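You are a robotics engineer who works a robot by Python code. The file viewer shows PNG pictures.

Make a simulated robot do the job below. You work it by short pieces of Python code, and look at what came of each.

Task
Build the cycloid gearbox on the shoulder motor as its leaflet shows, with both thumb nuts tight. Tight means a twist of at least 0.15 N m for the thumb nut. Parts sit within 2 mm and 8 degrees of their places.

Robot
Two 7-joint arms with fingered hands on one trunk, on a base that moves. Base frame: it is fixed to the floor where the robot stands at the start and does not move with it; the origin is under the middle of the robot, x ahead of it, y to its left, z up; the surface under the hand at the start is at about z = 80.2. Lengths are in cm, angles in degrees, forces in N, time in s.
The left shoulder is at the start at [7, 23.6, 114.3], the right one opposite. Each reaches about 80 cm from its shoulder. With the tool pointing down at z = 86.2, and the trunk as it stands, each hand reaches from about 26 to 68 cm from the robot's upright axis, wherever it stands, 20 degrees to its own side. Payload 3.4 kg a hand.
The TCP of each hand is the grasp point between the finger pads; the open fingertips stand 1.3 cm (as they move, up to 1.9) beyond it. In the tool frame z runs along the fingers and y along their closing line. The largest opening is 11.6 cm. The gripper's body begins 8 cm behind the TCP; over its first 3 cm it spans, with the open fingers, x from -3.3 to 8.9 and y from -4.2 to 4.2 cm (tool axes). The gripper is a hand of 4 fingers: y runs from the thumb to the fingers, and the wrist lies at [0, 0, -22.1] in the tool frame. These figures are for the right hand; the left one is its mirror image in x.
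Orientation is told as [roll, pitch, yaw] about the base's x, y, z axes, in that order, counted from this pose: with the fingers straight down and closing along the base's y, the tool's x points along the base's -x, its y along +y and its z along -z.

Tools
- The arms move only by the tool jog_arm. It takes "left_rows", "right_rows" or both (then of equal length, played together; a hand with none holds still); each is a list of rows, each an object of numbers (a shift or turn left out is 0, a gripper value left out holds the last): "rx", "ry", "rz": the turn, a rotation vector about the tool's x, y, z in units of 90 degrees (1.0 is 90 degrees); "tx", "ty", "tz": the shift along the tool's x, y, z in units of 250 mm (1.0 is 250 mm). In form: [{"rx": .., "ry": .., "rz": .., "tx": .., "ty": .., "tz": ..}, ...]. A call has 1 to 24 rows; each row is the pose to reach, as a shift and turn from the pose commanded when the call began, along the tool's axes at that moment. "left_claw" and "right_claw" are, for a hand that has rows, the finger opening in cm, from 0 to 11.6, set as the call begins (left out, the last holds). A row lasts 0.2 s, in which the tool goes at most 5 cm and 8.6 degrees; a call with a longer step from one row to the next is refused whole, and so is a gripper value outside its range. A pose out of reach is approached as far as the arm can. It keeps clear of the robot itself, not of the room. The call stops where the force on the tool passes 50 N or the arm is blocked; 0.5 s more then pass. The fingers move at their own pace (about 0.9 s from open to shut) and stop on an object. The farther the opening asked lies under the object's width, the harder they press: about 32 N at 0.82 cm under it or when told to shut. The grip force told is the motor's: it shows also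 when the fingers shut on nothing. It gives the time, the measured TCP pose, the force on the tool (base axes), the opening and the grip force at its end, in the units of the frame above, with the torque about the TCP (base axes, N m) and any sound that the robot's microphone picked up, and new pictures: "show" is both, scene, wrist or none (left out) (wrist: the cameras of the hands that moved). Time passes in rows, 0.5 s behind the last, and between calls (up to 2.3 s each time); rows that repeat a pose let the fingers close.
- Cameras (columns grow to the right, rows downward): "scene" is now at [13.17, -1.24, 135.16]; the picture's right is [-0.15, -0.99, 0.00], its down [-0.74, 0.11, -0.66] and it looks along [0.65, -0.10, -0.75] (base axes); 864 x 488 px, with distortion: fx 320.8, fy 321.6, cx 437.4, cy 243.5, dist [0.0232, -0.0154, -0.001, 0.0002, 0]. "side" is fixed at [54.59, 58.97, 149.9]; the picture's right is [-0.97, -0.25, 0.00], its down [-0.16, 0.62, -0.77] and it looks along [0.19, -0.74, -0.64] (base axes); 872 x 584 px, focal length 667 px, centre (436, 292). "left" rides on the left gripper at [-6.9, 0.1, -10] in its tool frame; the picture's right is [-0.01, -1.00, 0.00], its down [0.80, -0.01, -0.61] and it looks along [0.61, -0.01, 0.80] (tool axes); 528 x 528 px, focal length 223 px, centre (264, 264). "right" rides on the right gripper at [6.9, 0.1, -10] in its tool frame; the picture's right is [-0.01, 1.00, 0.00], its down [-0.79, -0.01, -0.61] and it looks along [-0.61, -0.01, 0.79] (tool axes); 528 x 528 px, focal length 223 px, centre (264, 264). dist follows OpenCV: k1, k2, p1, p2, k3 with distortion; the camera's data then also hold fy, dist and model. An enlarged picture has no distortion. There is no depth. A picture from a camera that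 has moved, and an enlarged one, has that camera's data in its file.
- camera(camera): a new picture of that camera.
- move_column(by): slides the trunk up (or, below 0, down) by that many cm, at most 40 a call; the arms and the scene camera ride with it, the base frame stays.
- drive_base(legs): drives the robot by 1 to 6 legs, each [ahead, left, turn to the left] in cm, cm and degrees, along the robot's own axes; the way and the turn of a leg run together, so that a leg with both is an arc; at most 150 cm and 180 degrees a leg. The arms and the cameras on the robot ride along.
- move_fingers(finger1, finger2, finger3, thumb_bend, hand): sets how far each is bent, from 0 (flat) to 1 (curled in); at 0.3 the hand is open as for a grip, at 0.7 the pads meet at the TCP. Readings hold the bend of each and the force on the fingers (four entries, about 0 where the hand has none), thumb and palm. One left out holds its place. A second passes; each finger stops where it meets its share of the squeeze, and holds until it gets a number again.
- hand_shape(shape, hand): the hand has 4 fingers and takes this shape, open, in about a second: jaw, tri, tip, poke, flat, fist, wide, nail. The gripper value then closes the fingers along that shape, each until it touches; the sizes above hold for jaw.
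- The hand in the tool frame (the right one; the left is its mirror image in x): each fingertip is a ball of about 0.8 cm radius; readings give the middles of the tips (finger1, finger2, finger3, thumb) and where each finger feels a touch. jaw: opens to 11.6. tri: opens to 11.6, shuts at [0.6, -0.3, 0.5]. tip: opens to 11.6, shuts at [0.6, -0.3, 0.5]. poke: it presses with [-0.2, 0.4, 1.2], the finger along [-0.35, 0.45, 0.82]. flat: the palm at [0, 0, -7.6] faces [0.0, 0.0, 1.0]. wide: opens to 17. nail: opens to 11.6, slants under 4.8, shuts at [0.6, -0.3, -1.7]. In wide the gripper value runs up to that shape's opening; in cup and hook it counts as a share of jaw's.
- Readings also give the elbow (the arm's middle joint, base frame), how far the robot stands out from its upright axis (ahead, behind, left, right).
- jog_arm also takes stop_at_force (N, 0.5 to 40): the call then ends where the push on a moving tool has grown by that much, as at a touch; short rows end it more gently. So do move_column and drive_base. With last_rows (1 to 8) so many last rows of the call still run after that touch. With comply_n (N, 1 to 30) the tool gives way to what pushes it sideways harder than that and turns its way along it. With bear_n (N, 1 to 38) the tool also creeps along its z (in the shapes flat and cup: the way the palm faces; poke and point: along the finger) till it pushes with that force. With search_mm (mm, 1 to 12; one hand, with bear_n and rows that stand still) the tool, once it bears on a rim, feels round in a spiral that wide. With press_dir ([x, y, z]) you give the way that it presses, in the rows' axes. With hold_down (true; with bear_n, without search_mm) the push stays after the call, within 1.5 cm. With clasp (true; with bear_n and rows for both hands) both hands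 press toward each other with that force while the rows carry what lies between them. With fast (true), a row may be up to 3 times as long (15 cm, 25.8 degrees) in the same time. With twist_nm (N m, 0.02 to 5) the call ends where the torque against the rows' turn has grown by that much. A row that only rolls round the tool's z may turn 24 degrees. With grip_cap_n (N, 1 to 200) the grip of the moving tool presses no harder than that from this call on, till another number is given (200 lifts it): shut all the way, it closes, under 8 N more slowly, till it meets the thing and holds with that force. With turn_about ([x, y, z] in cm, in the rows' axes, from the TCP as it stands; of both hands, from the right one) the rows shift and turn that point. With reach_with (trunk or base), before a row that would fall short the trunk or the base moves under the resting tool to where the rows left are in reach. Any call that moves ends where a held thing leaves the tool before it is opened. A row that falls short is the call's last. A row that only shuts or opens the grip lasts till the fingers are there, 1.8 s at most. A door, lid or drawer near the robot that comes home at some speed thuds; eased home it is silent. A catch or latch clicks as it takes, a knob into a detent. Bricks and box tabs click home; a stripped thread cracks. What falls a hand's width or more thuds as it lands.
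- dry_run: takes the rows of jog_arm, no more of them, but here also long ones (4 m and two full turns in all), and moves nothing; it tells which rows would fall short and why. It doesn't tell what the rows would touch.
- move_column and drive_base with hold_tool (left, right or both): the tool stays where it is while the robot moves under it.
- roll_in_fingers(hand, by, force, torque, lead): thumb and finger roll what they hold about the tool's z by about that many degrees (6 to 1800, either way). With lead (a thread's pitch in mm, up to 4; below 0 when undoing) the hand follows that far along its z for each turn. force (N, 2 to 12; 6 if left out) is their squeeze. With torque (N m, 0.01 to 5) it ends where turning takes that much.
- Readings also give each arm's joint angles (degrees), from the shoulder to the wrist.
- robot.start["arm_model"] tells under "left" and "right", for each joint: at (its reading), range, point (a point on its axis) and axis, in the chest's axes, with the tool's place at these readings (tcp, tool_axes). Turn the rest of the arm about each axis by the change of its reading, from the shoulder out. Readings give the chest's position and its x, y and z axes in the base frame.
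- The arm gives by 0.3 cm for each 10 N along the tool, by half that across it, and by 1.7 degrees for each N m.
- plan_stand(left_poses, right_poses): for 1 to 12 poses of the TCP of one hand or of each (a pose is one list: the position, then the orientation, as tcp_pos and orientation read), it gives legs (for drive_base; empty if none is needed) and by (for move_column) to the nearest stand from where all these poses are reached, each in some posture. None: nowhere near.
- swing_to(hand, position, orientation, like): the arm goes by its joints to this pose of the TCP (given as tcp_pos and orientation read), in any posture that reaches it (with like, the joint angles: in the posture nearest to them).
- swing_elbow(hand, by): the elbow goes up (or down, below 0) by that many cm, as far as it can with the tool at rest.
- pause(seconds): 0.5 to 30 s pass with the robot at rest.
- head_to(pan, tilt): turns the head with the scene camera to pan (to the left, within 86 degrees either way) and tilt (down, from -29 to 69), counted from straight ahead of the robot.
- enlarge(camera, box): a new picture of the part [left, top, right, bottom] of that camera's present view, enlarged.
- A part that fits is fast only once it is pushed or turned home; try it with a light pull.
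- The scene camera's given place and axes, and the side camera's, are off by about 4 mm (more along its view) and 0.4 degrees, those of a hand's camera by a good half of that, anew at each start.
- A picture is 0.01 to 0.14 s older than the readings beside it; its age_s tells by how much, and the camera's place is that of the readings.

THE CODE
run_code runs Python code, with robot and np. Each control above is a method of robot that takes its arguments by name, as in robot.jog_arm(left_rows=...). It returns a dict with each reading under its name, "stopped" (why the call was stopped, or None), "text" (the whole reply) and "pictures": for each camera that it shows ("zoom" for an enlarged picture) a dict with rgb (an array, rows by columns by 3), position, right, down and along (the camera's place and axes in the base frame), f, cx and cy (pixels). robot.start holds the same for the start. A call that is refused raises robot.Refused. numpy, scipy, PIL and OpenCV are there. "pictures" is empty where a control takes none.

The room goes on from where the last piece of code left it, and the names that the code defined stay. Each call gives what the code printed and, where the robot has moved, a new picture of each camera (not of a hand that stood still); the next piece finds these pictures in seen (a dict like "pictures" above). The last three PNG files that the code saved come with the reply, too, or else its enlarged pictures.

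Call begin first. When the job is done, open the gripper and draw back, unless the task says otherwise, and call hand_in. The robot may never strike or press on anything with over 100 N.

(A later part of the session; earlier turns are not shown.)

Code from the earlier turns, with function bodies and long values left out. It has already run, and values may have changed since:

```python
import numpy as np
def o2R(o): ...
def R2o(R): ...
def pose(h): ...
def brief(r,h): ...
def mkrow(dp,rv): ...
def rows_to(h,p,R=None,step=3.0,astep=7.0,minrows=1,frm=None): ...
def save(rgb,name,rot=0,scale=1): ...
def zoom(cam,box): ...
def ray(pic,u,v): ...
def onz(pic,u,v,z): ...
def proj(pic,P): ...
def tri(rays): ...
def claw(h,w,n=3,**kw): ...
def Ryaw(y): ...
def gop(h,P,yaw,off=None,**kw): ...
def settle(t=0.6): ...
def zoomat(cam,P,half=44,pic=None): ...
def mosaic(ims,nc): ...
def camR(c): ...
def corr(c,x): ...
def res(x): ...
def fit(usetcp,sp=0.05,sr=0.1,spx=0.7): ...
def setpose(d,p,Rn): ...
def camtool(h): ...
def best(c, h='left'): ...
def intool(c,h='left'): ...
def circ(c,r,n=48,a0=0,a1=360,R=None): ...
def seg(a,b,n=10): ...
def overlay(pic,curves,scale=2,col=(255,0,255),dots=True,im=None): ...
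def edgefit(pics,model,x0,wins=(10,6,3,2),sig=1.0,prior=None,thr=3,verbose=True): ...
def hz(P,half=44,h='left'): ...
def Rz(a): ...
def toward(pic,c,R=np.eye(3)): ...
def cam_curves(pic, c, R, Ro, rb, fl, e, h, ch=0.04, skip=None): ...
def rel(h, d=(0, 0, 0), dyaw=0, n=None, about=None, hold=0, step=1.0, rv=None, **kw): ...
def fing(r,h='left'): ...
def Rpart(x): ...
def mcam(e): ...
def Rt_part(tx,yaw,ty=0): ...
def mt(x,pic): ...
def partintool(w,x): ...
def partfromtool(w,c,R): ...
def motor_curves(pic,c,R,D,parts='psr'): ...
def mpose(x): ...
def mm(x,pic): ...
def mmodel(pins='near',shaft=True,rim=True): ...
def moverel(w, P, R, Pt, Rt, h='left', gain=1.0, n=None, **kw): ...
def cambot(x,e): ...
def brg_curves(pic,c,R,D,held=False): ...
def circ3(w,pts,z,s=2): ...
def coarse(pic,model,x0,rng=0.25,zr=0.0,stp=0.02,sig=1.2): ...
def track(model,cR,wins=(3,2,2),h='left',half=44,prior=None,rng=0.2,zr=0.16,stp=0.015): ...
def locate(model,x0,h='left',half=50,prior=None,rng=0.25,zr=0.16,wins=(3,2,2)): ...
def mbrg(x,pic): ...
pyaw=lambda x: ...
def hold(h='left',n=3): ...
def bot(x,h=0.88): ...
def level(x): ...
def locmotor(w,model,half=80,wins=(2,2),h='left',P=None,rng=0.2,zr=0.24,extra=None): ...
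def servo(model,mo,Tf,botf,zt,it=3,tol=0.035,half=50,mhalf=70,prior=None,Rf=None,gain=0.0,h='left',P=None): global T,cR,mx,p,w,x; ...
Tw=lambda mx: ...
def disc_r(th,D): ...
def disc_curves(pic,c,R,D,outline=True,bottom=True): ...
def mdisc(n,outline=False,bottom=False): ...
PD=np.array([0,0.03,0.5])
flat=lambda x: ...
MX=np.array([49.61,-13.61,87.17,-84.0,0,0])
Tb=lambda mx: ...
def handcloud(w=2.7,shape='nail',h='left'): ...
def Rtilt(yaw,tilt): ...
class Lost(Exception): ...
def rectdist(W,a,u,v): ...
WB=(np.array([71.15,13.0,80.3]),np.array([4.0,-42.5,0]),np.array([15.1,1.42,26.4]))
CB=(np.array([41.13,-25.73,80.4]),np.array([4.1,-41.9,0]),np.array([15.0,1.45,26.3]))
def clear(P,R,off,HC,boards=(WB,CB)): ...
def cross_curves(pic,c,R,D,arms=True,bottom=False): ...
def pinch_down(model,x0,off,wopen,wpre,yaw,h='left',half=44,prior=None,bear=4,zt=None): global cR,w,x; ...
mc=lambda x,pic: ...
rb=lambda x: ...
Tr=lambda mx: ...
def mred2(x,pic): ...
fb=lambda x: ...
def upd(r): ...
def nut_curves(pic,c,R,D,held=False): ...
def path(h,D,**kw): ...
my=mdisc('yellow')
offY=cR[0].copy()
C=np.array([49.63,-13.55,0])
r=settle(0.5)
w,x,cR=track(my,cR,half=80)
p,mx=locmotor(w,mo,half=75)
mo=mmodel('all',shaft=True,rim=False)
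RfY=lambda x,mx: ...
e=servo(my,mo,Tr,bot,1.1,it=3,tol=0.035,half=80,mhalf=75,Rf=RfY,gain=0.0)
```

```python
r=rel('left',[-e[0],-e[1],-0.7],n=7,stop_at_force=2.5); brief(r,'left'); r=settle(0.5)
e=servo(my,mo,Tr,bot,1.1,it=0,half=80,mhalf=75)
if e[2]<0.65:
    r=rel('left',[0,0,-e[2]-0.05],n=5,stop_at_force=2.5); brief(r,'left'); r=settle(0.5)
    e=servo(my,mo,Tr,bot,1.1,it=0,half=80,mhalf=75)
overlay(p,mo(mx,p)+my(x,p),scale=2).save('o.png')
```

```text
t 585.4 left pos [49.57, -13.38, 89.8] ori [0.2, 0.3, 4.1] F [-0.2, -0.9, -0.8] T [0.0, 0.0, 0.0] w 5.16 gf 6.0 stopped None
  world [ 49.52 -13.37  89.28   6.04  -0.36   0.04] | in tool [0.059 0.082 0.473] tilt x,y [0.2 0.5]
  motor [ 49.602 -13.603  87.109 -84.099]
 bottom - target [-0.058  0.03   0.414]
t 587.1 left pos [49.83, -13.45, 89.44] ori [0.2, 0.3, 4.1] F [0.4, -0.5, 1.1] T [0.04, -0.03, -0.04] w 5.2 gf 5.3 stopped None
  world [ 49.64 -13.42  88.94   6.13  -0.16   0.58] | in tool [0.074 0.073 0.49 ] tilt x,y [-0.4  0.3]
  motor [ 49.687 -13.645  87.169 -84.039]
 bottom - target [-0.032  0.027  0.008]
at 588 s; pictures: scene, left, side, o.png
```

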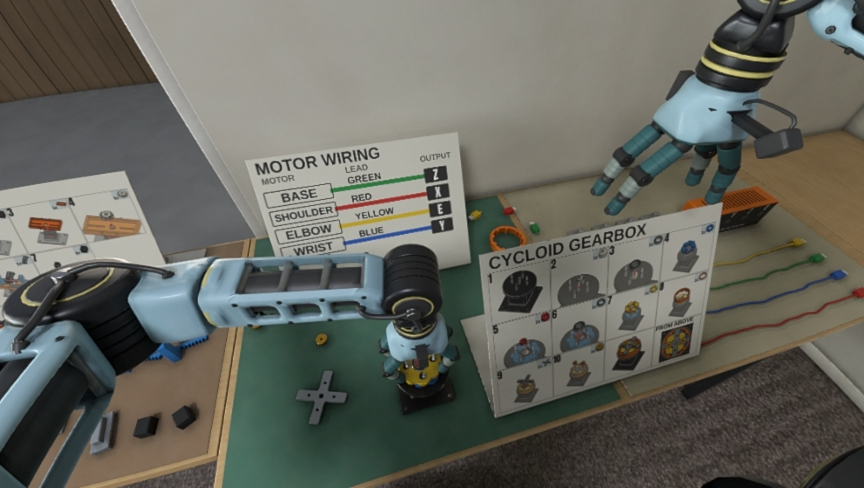

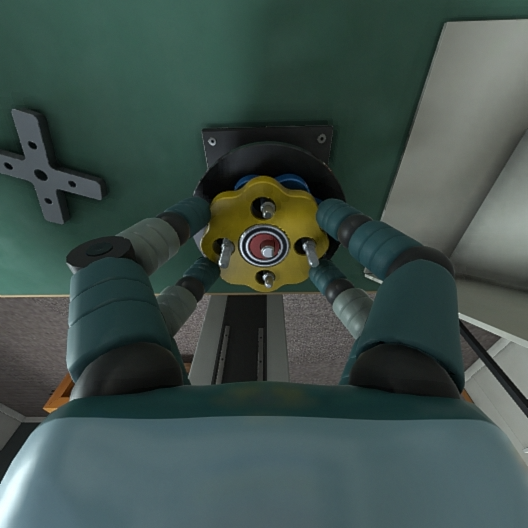

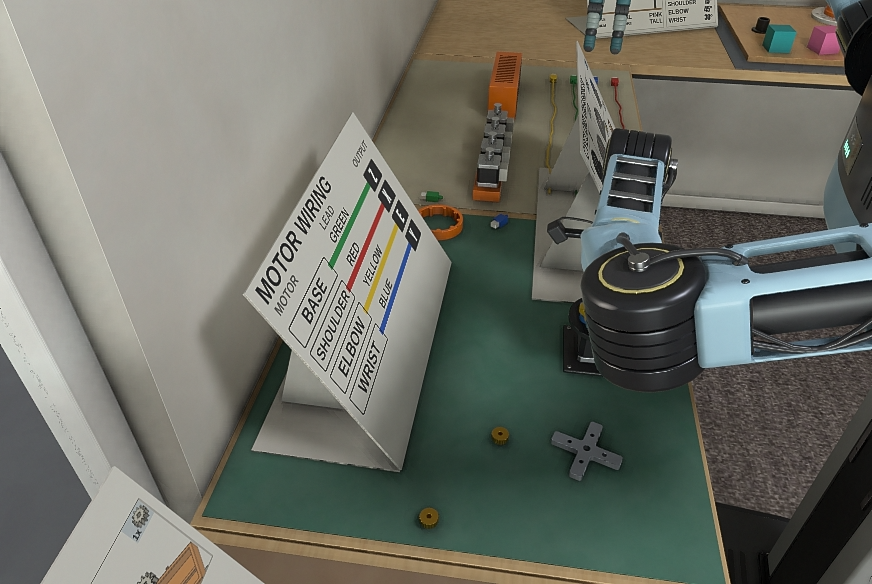

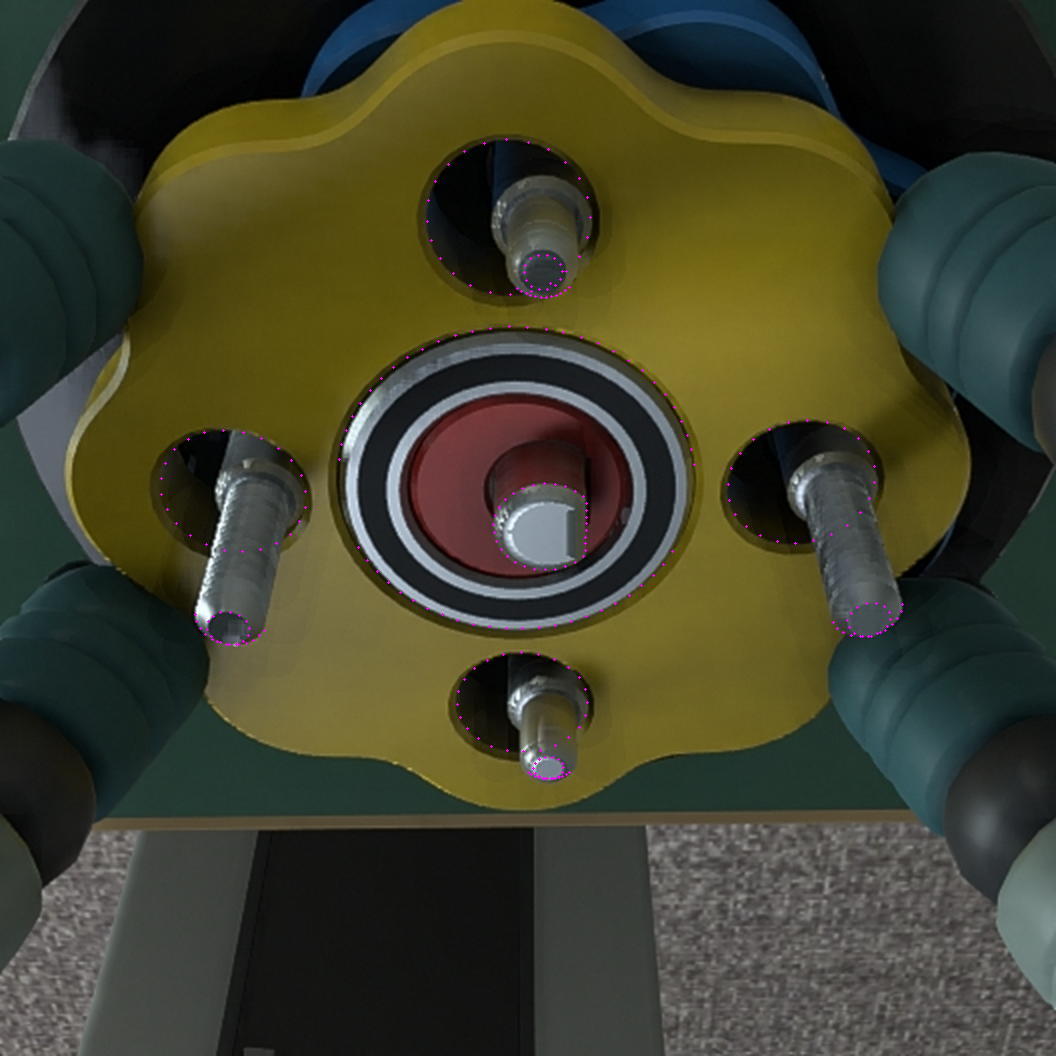

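```python
r=claw('left',7.2,n=4); brief(r,'left')
r=rel('left',[0,0,2.0],n=4,stop_at_force=3); r=settle(0.5)
w,x,cR=locate(mdisc('yellow',True),x,half=85,prior=pyaw if False else None)
p,mx=locmotor(w,mmodel('all',True,True),half=85); print(bot(x)-Tr(mx), x[3]-mx[3])
YS=x.copy(); mxY=mx.copy(); pY=p
overlay(p,mo(mx,p)+mdisc('yellow',True)(x,p),scale=2).save('o.png')
```

```text
t 589.2 left pos [49.66, -13.53, 89.41] ori [0.2, 0.3, 4.1] F [0.3, -0.3, 0.3] T [-0.01, 0.0, -0.02] w 7.29 gf 0.0 stopped None
  world [ 49.55 -13.4   88.98   5.94  -0.08   0.67] | in tool [-0.009  0.066  2.318]
  motor [ 49.573 -13.635  87.181 -83.959]
[-0.01638455  0.03441256  0.04410624] 89.90364189872896
at 591 s; pictures: scene, left, side, o.png
```

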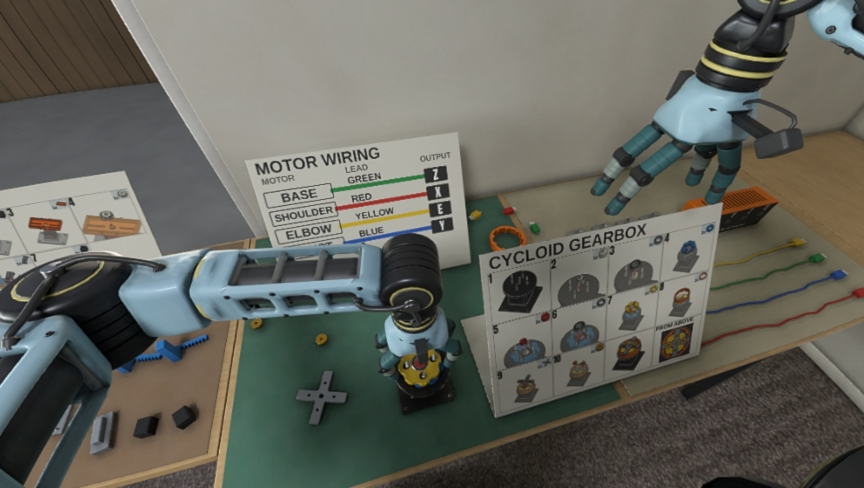

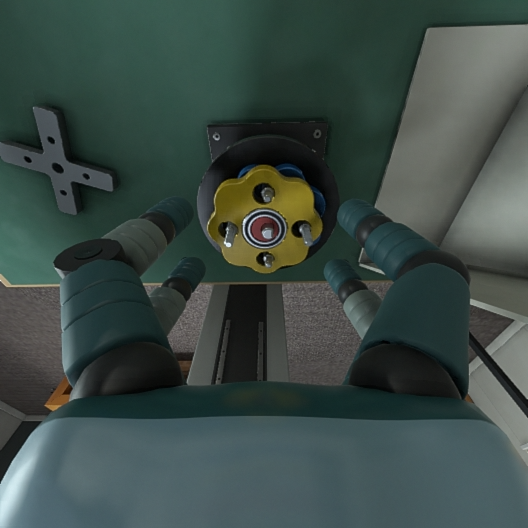

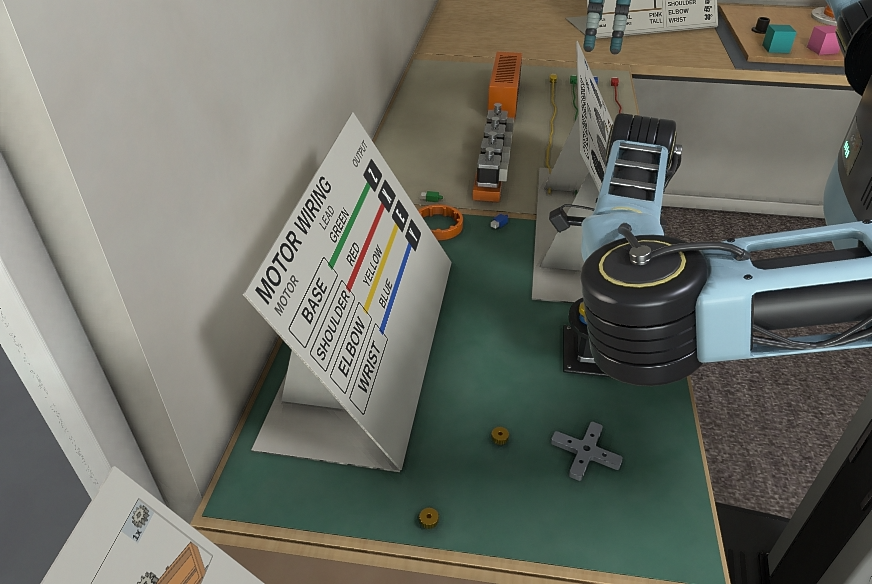

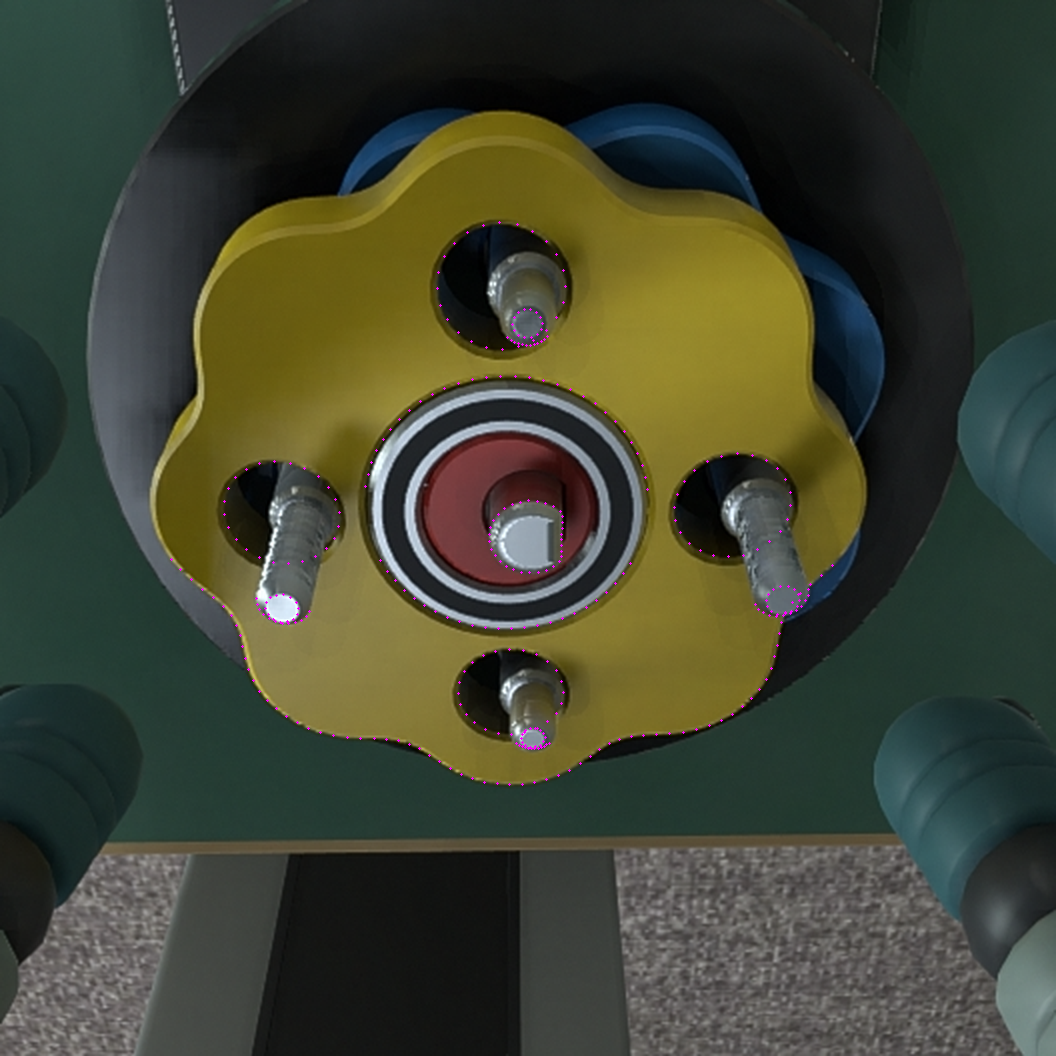

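```python
r=rel('left',[0,0,5],n=3)
r=gop('left',[53,-3,106],4,off=[0,0,0],step=3)
r=gop('left',[54,5,114],0,off=[0,0,0],step=3)
print(r['left_joint angles'],r['left_elbow'],r['robot x, y, heading'],r['right_tcp_pos'],r['right_elbow'],r['chest position'])
```

```text
t 593.7 left pos [53.12, -3.02, 105.93] ori [0.5, 0.1, 4.2] F [0.1, -0.3, -0.5] T [0.01, 0.0, -0.01] w 7.3 gf 0.1 stopped None
t 595.1 left pos [53.78, 5.2, 113.89] ori [-0.3, -0.4, 0.0] F [1.2, 0.2, -0.1] T [-0.02, 0.01, 0.0] w 7.3 gf 0.1 stopped None
[101.2, 52.4, -75.3, 118.4, -72.7, 106.5, -19.9] [41.3, 31.73, 126.68] [15.18, -11.65, -0.5] [55.79, -45.39, 115.76] [30.22, -60.19, 130.88] [15.5, -11.84, 122.09]
at 595 s; pictures: scene, left, side
```

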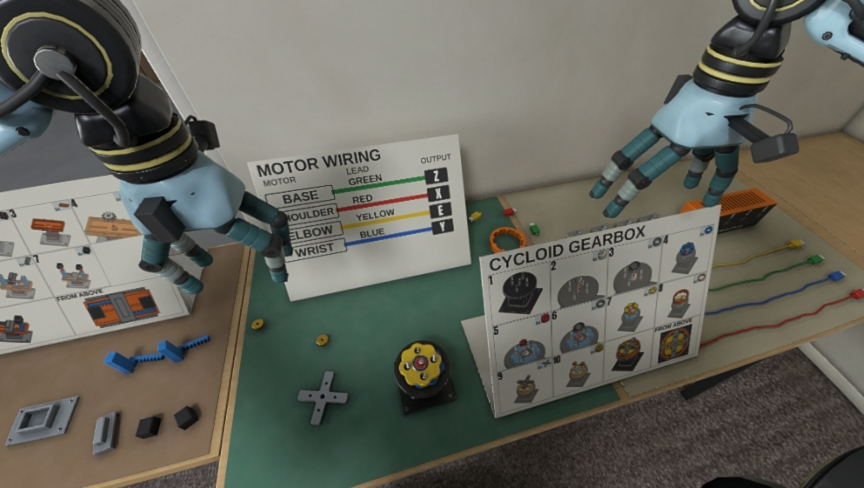

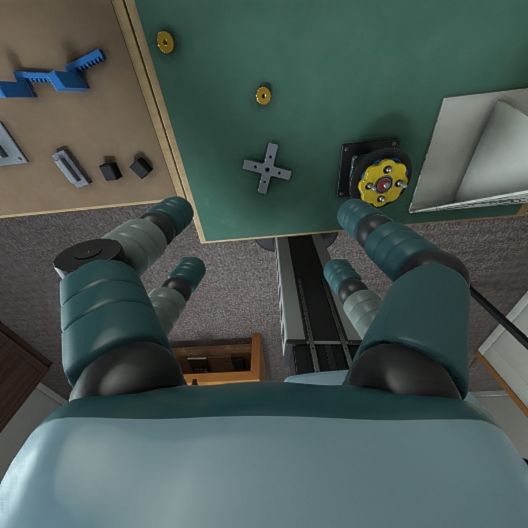

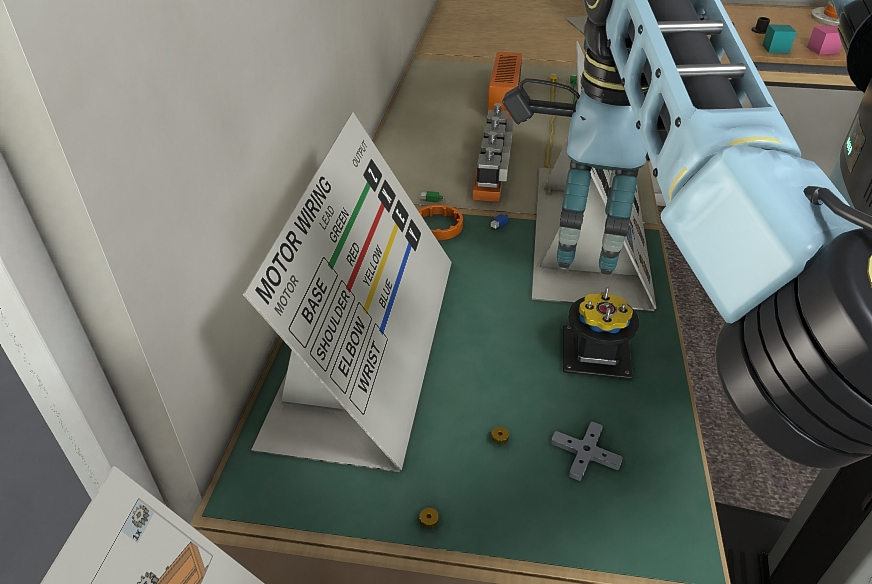

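```python
r=upd(robot.drive_base(legs=[[0,-10,0],[10,0,0],[0,0,-30]]))
print(r['stopped'],r['robot x, y, heading'],r['left_tcp_pos'],r['left_orientation'],r['left_joint angles'],r['left_elbow'],r['right_tcp_pos'],r['chest position'])
```

```text
None [24.78, -21.96, -31.2] [66.84, -26.88, 113.82] [-0.2, -0.4, -30.4] [101.1, 52.2, -75.4, 118.2, -72.7, 106.6, -20.0] [68.81, 2.35, 126.2] [42.95, -71.54, 115.68] [25.07, -21.99, 121.89]
at 599 s; pictures: scene, right, left, side
```

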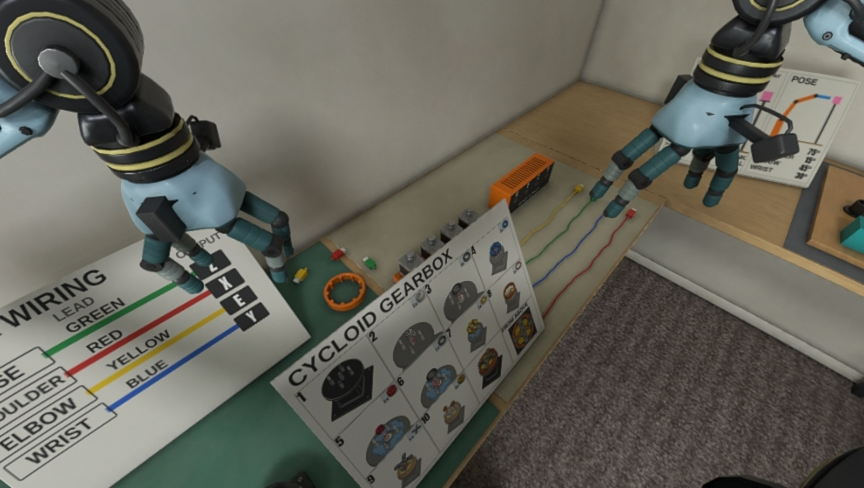

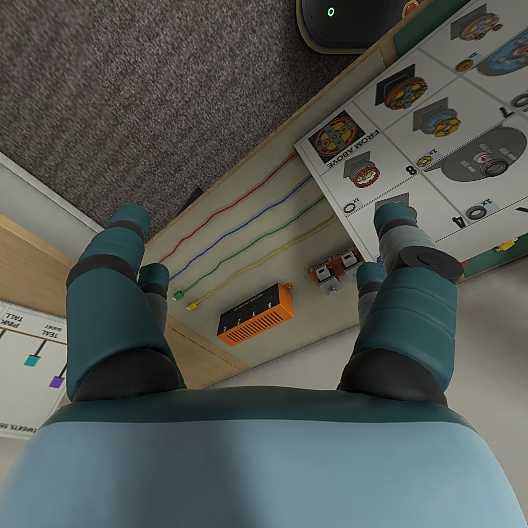

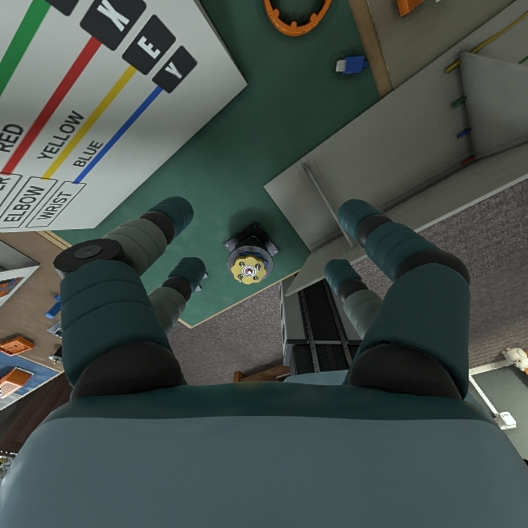

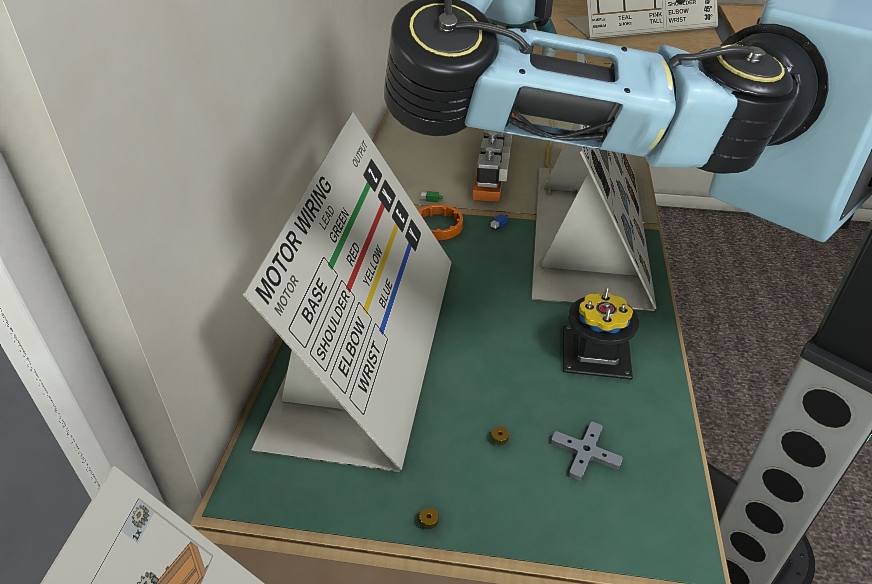

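```python
def armclear(r):
    p,R=pose('left'); wr=p+R@[0,0,-22.1]; el=np.array(r['left_elbow'])
    P=seg(el,wr,12)
    return [round(float(rectdist(P,*b).min()),1) for b in (WB,CB)], el.round(1).tolist()
HC=handcloud(10,'tip')
for yw in (-120,-100,-80,-60,-40): print(yw,[c[0] for c in clear([80.3,-40.3,81.2],Ryaw(yw),PD,HC)],[c[0] for c in clear([80.3,-40.3,100],Ryaw(yw),PD,HC)])
r=gop('left',[76,-39,112],-60,off=[0,0,0],step=3); print(armclear(r))
r=gop('left',[79,-40.5,100],-80,off=[0,0,0],step=2.5,stop_at_force=6); print(armclear(r),r['left_joint angles'])
```

```text
-120 [np.float64(5.22), np.float64(16.86)] [np.float64(10.43), np.float64(14.74)]
-100 [np.float64(5.79), np.float64(16.85)] [np.float64(10.08), np.float64(14.31)]
-80 [np.float64(5.72), np.float64(16.85)] [np.float64(7.97), np.float64(14.44)]
-60 [np.float64(6.15), np.float64(16.85)] [np.float64(6.46), np.float64(14.4)]
-40 [np.float64(5.17), np.float64(16.86)] [np.float64(6.08), np.float64(15.18)]
t 600.5 left pos [76.05, -38.79, 112.12] ori [-0.2, 0.5, -60.0] F [0.4, 0.4, -0.2] T [0.01, 0.0, -0.04] w 7.3 gf 0.0 stopped None
([27.9, 27.7], [69.4, -9.7, 127.1])
t 606.0 left pos [78.9, -40.79, 99.9] ori [0.3, -0.3, -79.8] F [0.2, 0.1, -0.9] T [-0.03, 0.0, 0.03] w 7.3 gf 0.0 stopped None
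([21.1, 22.5], [69.8, -11.1, 121.4]) [89.0, 24.6, -88.2, 72.3, -91.6, 90.6, -91.0]
at 606 s; pictures: scene, left, side
```

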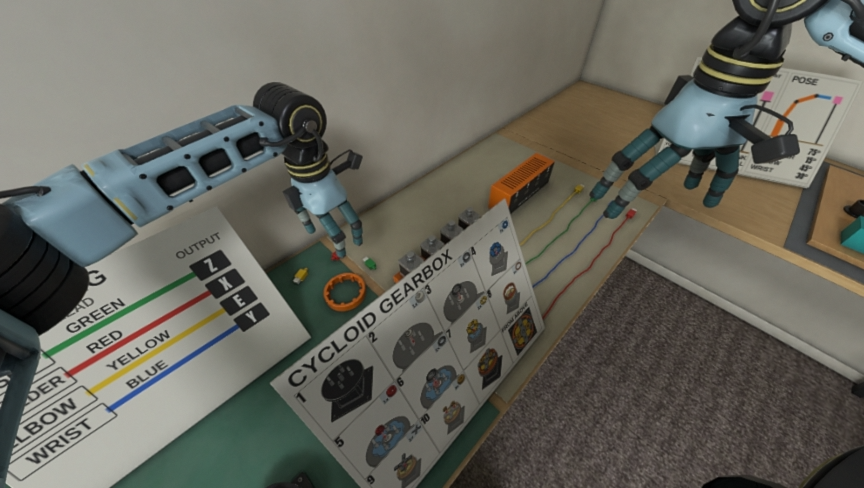

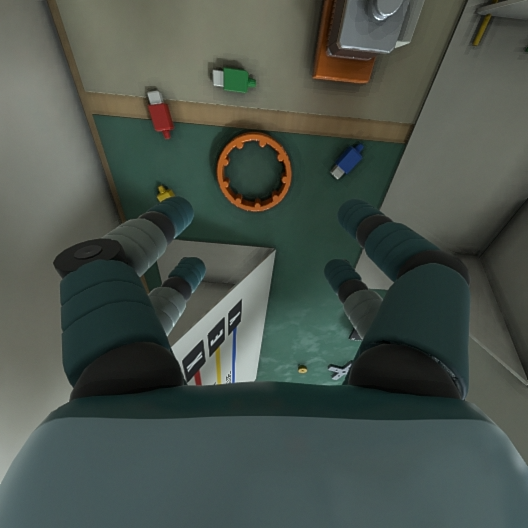

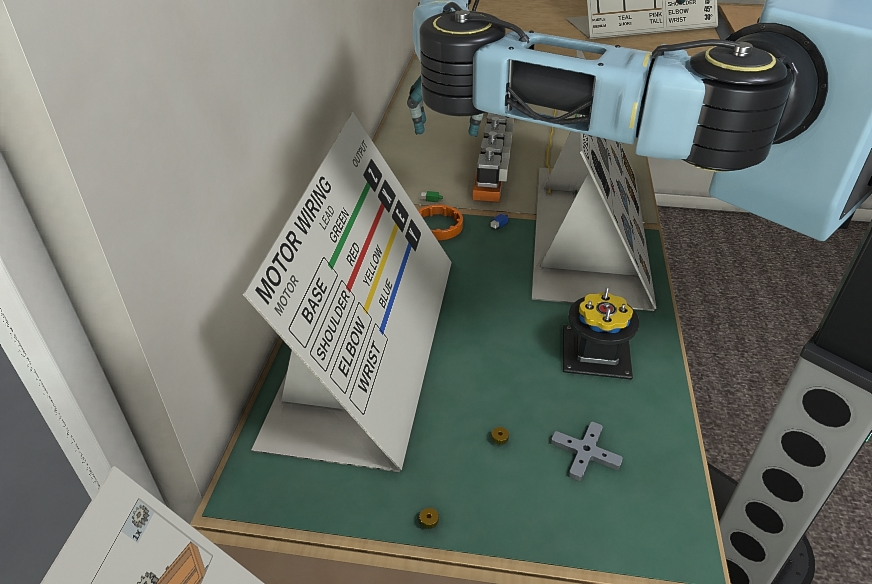

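```python
wR1=hz([80.3,-40.3,82],50)
r=gop('left',[80.3,-40.3,88.5],-80,off=[0,0,0],step=2.5,stop_at_force=6); r=claw('left',10,n=3); r=settle(0.5); print(armclear(r),r['left_joint angles'])
wR2=hz([80.3,-40.3,81.5],80)
save(wR2['rgb'],'a.png',scale=2); save(wR1['rgb'],'b.png',scale=1)
```

```text
t 611.0 left pos [80.27, -40.43, 88.54] ori [0.2, -0.2, -80.3] F [-0.2, -0.3, 0.2] T [0.0, -0.02, 0.01] w 7.3 gf 0.0 stopped None
([14.8, 18.6], [69.2, -12.2, 116.7]) [78.6, 21.8, -92.5, 63.9, -96.9, 79.0, -96.3]
at 613 s; pictures: scene, left, side, a.png, b.png
```

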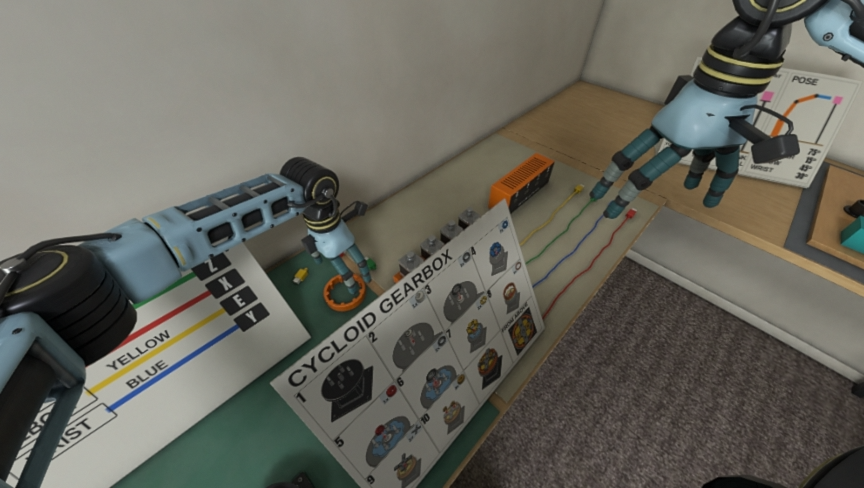

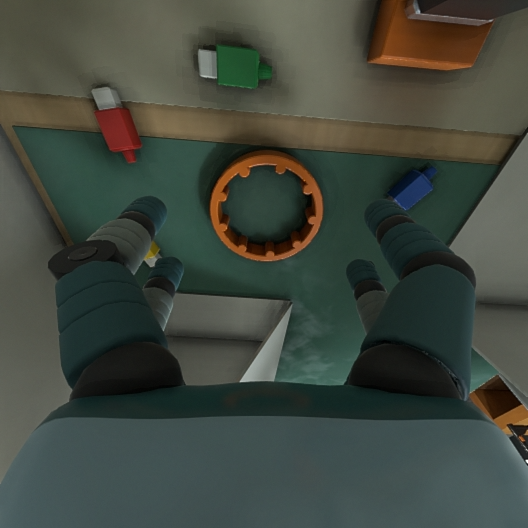

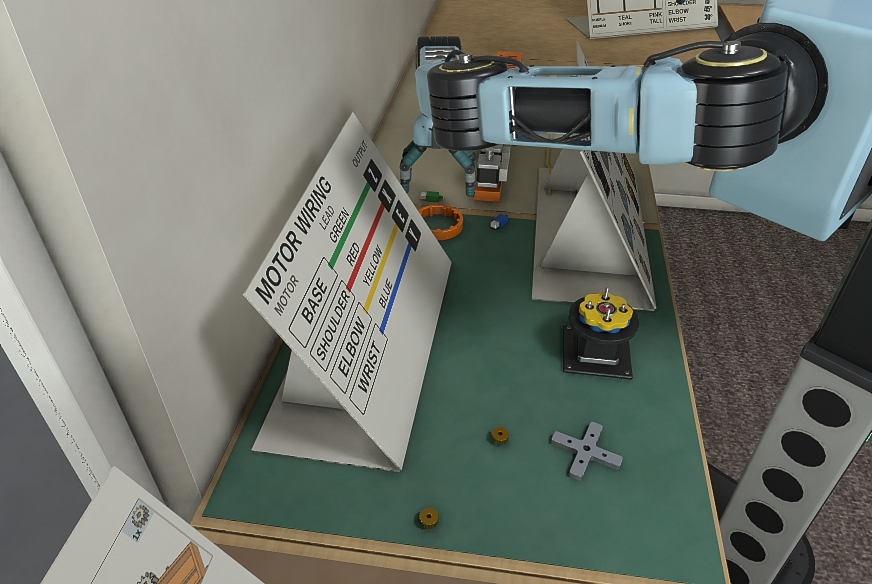

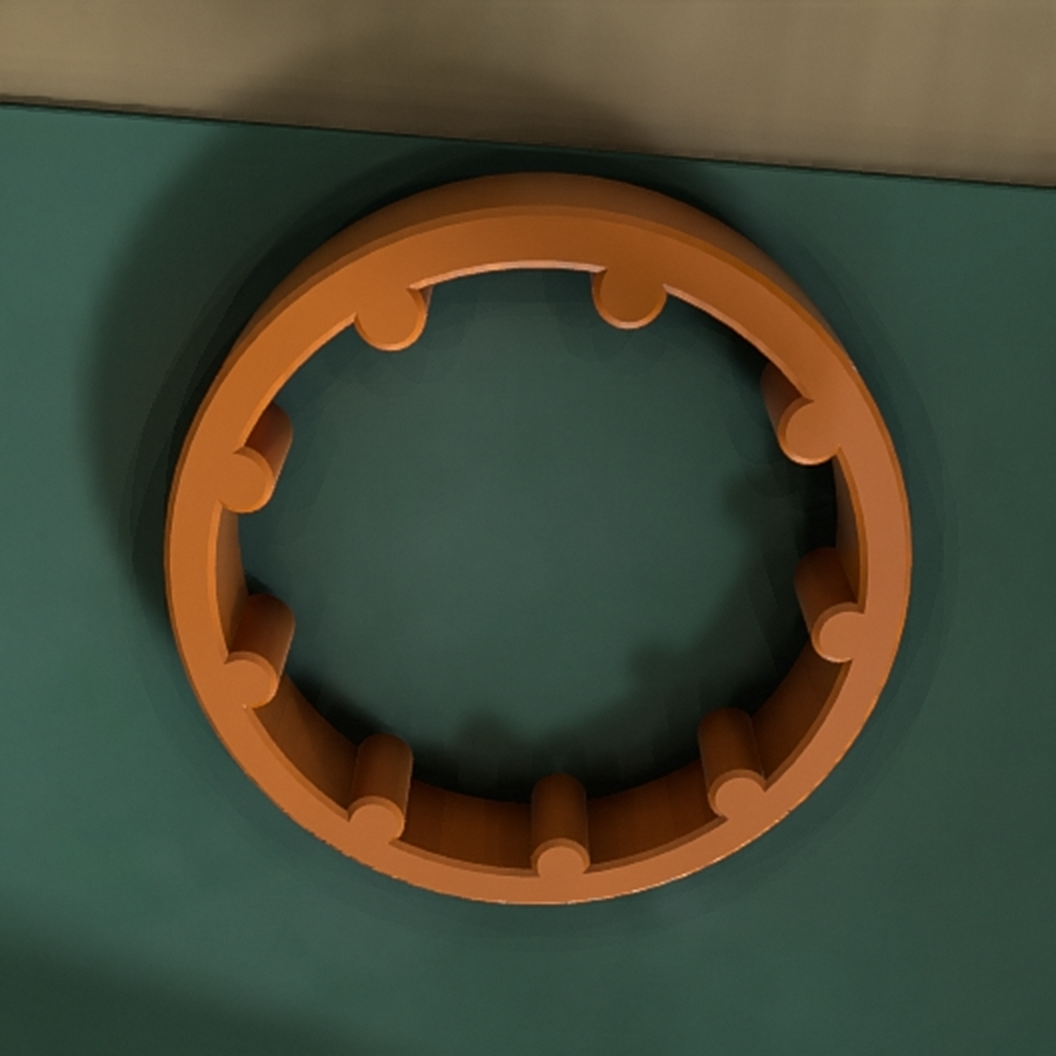

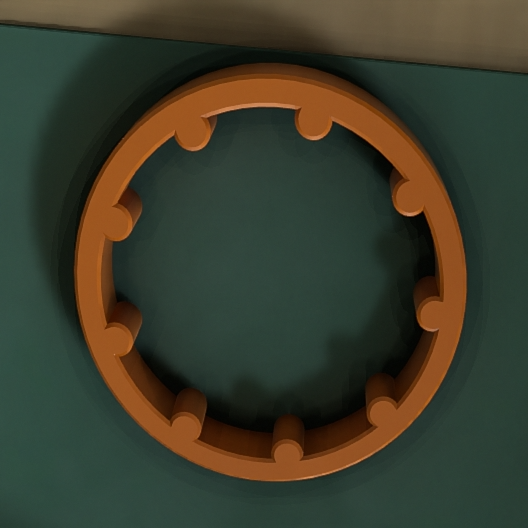

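```python
pins=[(390,315),(629,293),(812,430),(842,635),(739,797),(561,862),(375,818),(247,678),(243,480)]
c,rp_=circ3(wR2,pins,81.96); print(c,rp_)
P=np.array([onz(wR2,u/2,v/2,81.96) for u,v in pins]); a=np.degrees(np.arctan2(*(P-c)[:,1::-1].T)); print(a.round(1),(a%40).round(1))
print(circ3(wR2,[(165,560),(912,560),(545,904),(300,815),(800,800),(200,410)],81.91))
print(circ3(wR2,[(520,268),(300,375),(750,335),(218,560),(860,540),(470,868),(650,860)],81.91))
def ring_curves(pic,c,R,D,held=False):
    Ro,Ri,Rp,rp,h=D; c=np.array(c); up=R[:,2]; az=toward(pic,c,R); ch=0.05; cv=[]
    t=c-up*ch; b=c-up*(h-ch)
    cv.append(circ(t,Ro,40,az+(130 if held else 100),az+(230 if held else 260),R))
    cv.append(circ(b,Ro,24,az-40,az+40,R))
    for k in range(9):
        a=40*k; pc=R@(Rz(a)@[Rp,0,0]); d=abs((a-az+180)%360-180); ap=toward(pic,c+pc,R)
        cv.append(circ(t+pc,rp,12,a+180-80,a+180+80,R))
        if d>95:
            mid=a+180+np.clip(((ap-(a+180)+180)%360-180),-25,25)
            cv.append(circ(b+pc,rp,8,mid-55,mid+55,R))
        dm=abs((a+20-az+180)%360-180)
        if dm<55: cv.append(circ(t,Ri,10,a+9,a+31,R))
        if dm>130: cv.append(circ(b,Ri,8,a+12,a+28,R))
    return cv
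mr_=lambda x,pic: ring_curves(pic,x[:3],Rz(x[3]),x[4:])
x0=np.r_[c[:2],81.96,np.median(a%40),4.35,3.8,rp_,0.38,1.76]
xr=edgefit([wR2],mr_,x0,wins=(5,3,2,2),prior=lambda x:[(x[2]-x[8]-80.2)*200])
xr1=edgefit([wR1],mr_,xr,wins=(6,4,2,2),prior=lambda x:[(x[2]-x[8]-80.2)*200])
overlay(wR2,mr_(xr,wR2),scale=2).save('o.png')
```

```text
[ 80.01571579 -39.26893053  81.96      ] 3.801773591577454
[ -54.6  -94.3 -134.3 -175.   145.   105.2   64.6   24.7  -15. ] [25.4 25.7 25.7 25.  25.  25.2 24.6 24.7 25. ]
(array([ 80.0114542 , -39.29120202,  81.91      ]), np.float64(4.525070338388812))
(array([ 79.9657084 , -39.19423131,  81.91      ]), np.float64(3.9753404848397746))
Traceback (most recent call last):
  File "code112", line 23, in <module>
    xr=edgefit([wR2],mr_,x0,wins=(5,3,2,2),prior=lambda x:[(x[2]-x[8]-80.2)*200])
  File "code17", line 57, in edgefit
    s=least_squares(rs,x,loss='cauchy',f_scale=max(0.6,w/4),x_scale='jac'); x=s.x
  File "code17", line 54, in rs
    o=[(((proj(pics[k],M[k][ci])-q)*nn).sum(1))[ok] for k,ci,q,nn,ok in T]
          ~~~~~~~~~~~~~~~~~~~~~~^~
ValueError: operands could not be broadcast together with shapes (12,2) (8,2)
at 613 s; pictures: none, as the robot has not moved
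```

```python
def ring_curves(pic,c,R,D,held=False):
    Ro,Ri,Rp,rp,h=D; c=np.array(c); up=R[:,2]; az=toward(pic,c,R); ch=0.05; cv=[]
    az0=pic.setdefault('azr',az)
    t=c-up*ch; b=c-up*(h-ch)
    cv.append(circ(t,Ro,40,az+(135 if held else 100),az+(225 if held else 260),R))
    cv.append(circ(b,Ro,24,az-40,az+40,R))
    for k in range(9):
        a=40*k; pc=R@(Rz(a)@[Rp,0,0]); d=abs((a-az0+180)%360-180); ap=toward(pic,c+pc,R)
        cv.append(circ(t+pc,rp,12,a+180-80,a+180+80,R))
        if d>95:
            mid=a+180+np.clip(((ap-(a+180)+180)%360-180),-25,25)
            cv.append(circ(b+pc,rp,8,mid-55,mid+55,R))
        dm=abs((a+20-az0+180)%360-180)
        if dm<55: cv.append(circ(t,Ri,10,a+9,a+31,R))
        if dm>130: cv.append(circ(b,Ri,8,a+12,a+28,R))
    return cv
x0=np.r_[c[:2],81.96,25.1,4.53,3.97,rp_,0.38,1.76]
xr=edgefit([wR2],mr_,x0,wins=(4,3,2,2),prior=lambda x:[(x[2]-x[8]-80.2)*200])
xr1=edgefit([wR1],mr_,xr,wins=(6,4,2,2),prior=lambda x:[(x[2]-x[8]-80.2)*200])
overlay(wR2,mr_(xr,wR2),scale=2).save('o.png')
```

```text
fit [ 80.026 -39.249  81.952  25.311   4.543   3.932   3.84    0.408   1.752] med res 0.24 n 259
fit [ 80.089 -39.192  81.931  25.34    4.51    3.902   3.809   0.403   1.731] med res 0.03 n 259
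at 613 s; pictures: o.png
```

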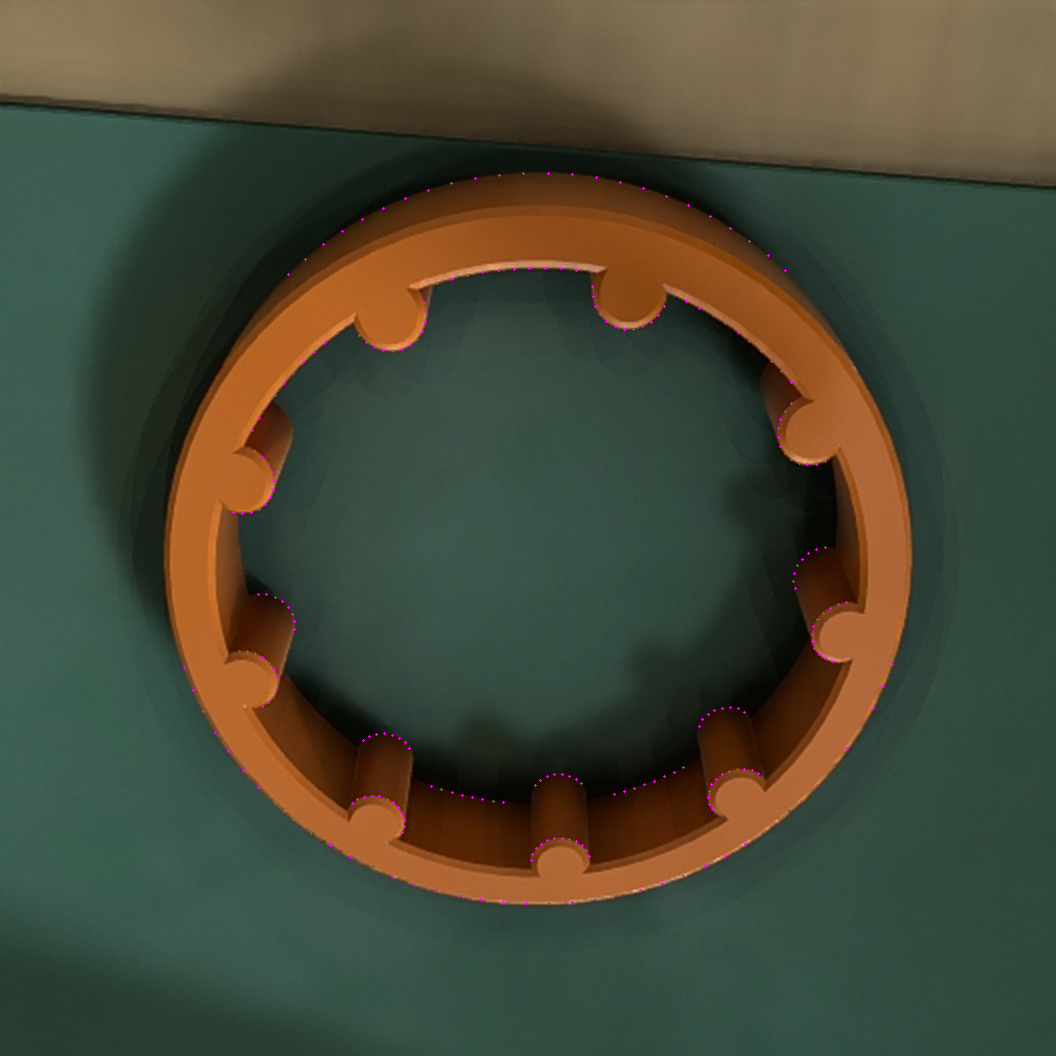

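```python
RD=np.array([4.525,3.915,3.825,0.405,1.745])
mring=lambda x,pic: ring_curves(pic,x[:3],Rpart(x),RD,True)
RX=np.r_[xr[:2],81.945,25.3,0,0]
PR=np.array([0,0.05,-0.2])
r=gop('left',RX[:3]+[0,0,2.6],-80,off=PR,step=2,stop_at_force=4); r=settle(0.5); print(armclear(r))
w,x,cR=locate(mring,RX,half=100,prior=flat,rng=0.3)
d=w['tR']@(cR[0]-PR); r=rel('left',[d[0],d[1],d[2]+0.6],n=4,stop_at_force=3); r=settle(0.5)
w,x,cR=locate(mring,x,half=110,prior=flat)
d=w['tR']@(cR[0]-PR); r=rel('left',d,n=4,stop_at_force=2); r=claw('left',9.2,n=2); r=settle(0.5); brief(r,'left'); fing(r); print(armclear(r))
w,x,cR=locate(mring,x,half=110,prior=flat)
overlay(w,mring(x,w),scale=2).save('o.png')
```

```text
t 615.0 left pos [80.12, -39.16, 84.35] ori [0.2, -0.1, -79.9] F [0.2, 0.2, 0.3] T [-0.06, 0.0, 0.02] w 10.07 gf 0.0 stopped None
([12.7, 17.6], [68.9, -11.6, 114.9])
  world [ 80.1  -39.26  82.03  25.39   0.11   0.1 ] | in tool [-0.091 -0.068  2.252]
  world [ 80.1  -39.24  81.99  25.41   0.09   0.13] | in tool [0.025 0.064 0.488]
t 620.2 left pos [79.97, -39.31, 81.91] ori [0.2, -0.1, -79.9] F [-0.5, 0.7, -0.3] T [0.03, -0.02, 0.0] w 9.33 gf 0.0 stopped None
 w 9.33 gf 0.0 ff [0.1, 0.1, 0.0, 0.0, 0.0, 0.0] tips [[-1.92, 5.42, 0.47], [1.85, 5.38, 0.54], [1.9, -5.41, 0.5], [-1.87, -5.4, 0.56]] touch None
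([12.0, 16.1], [67.8, -12.5, 113.4])
  world [ 80.07 -39.29  82.04  25.38   0.15   0.15] | in tool [ 0.025  0.097 -0.19 ]
at 620 s; pictures: scene, left, side, o.png
```

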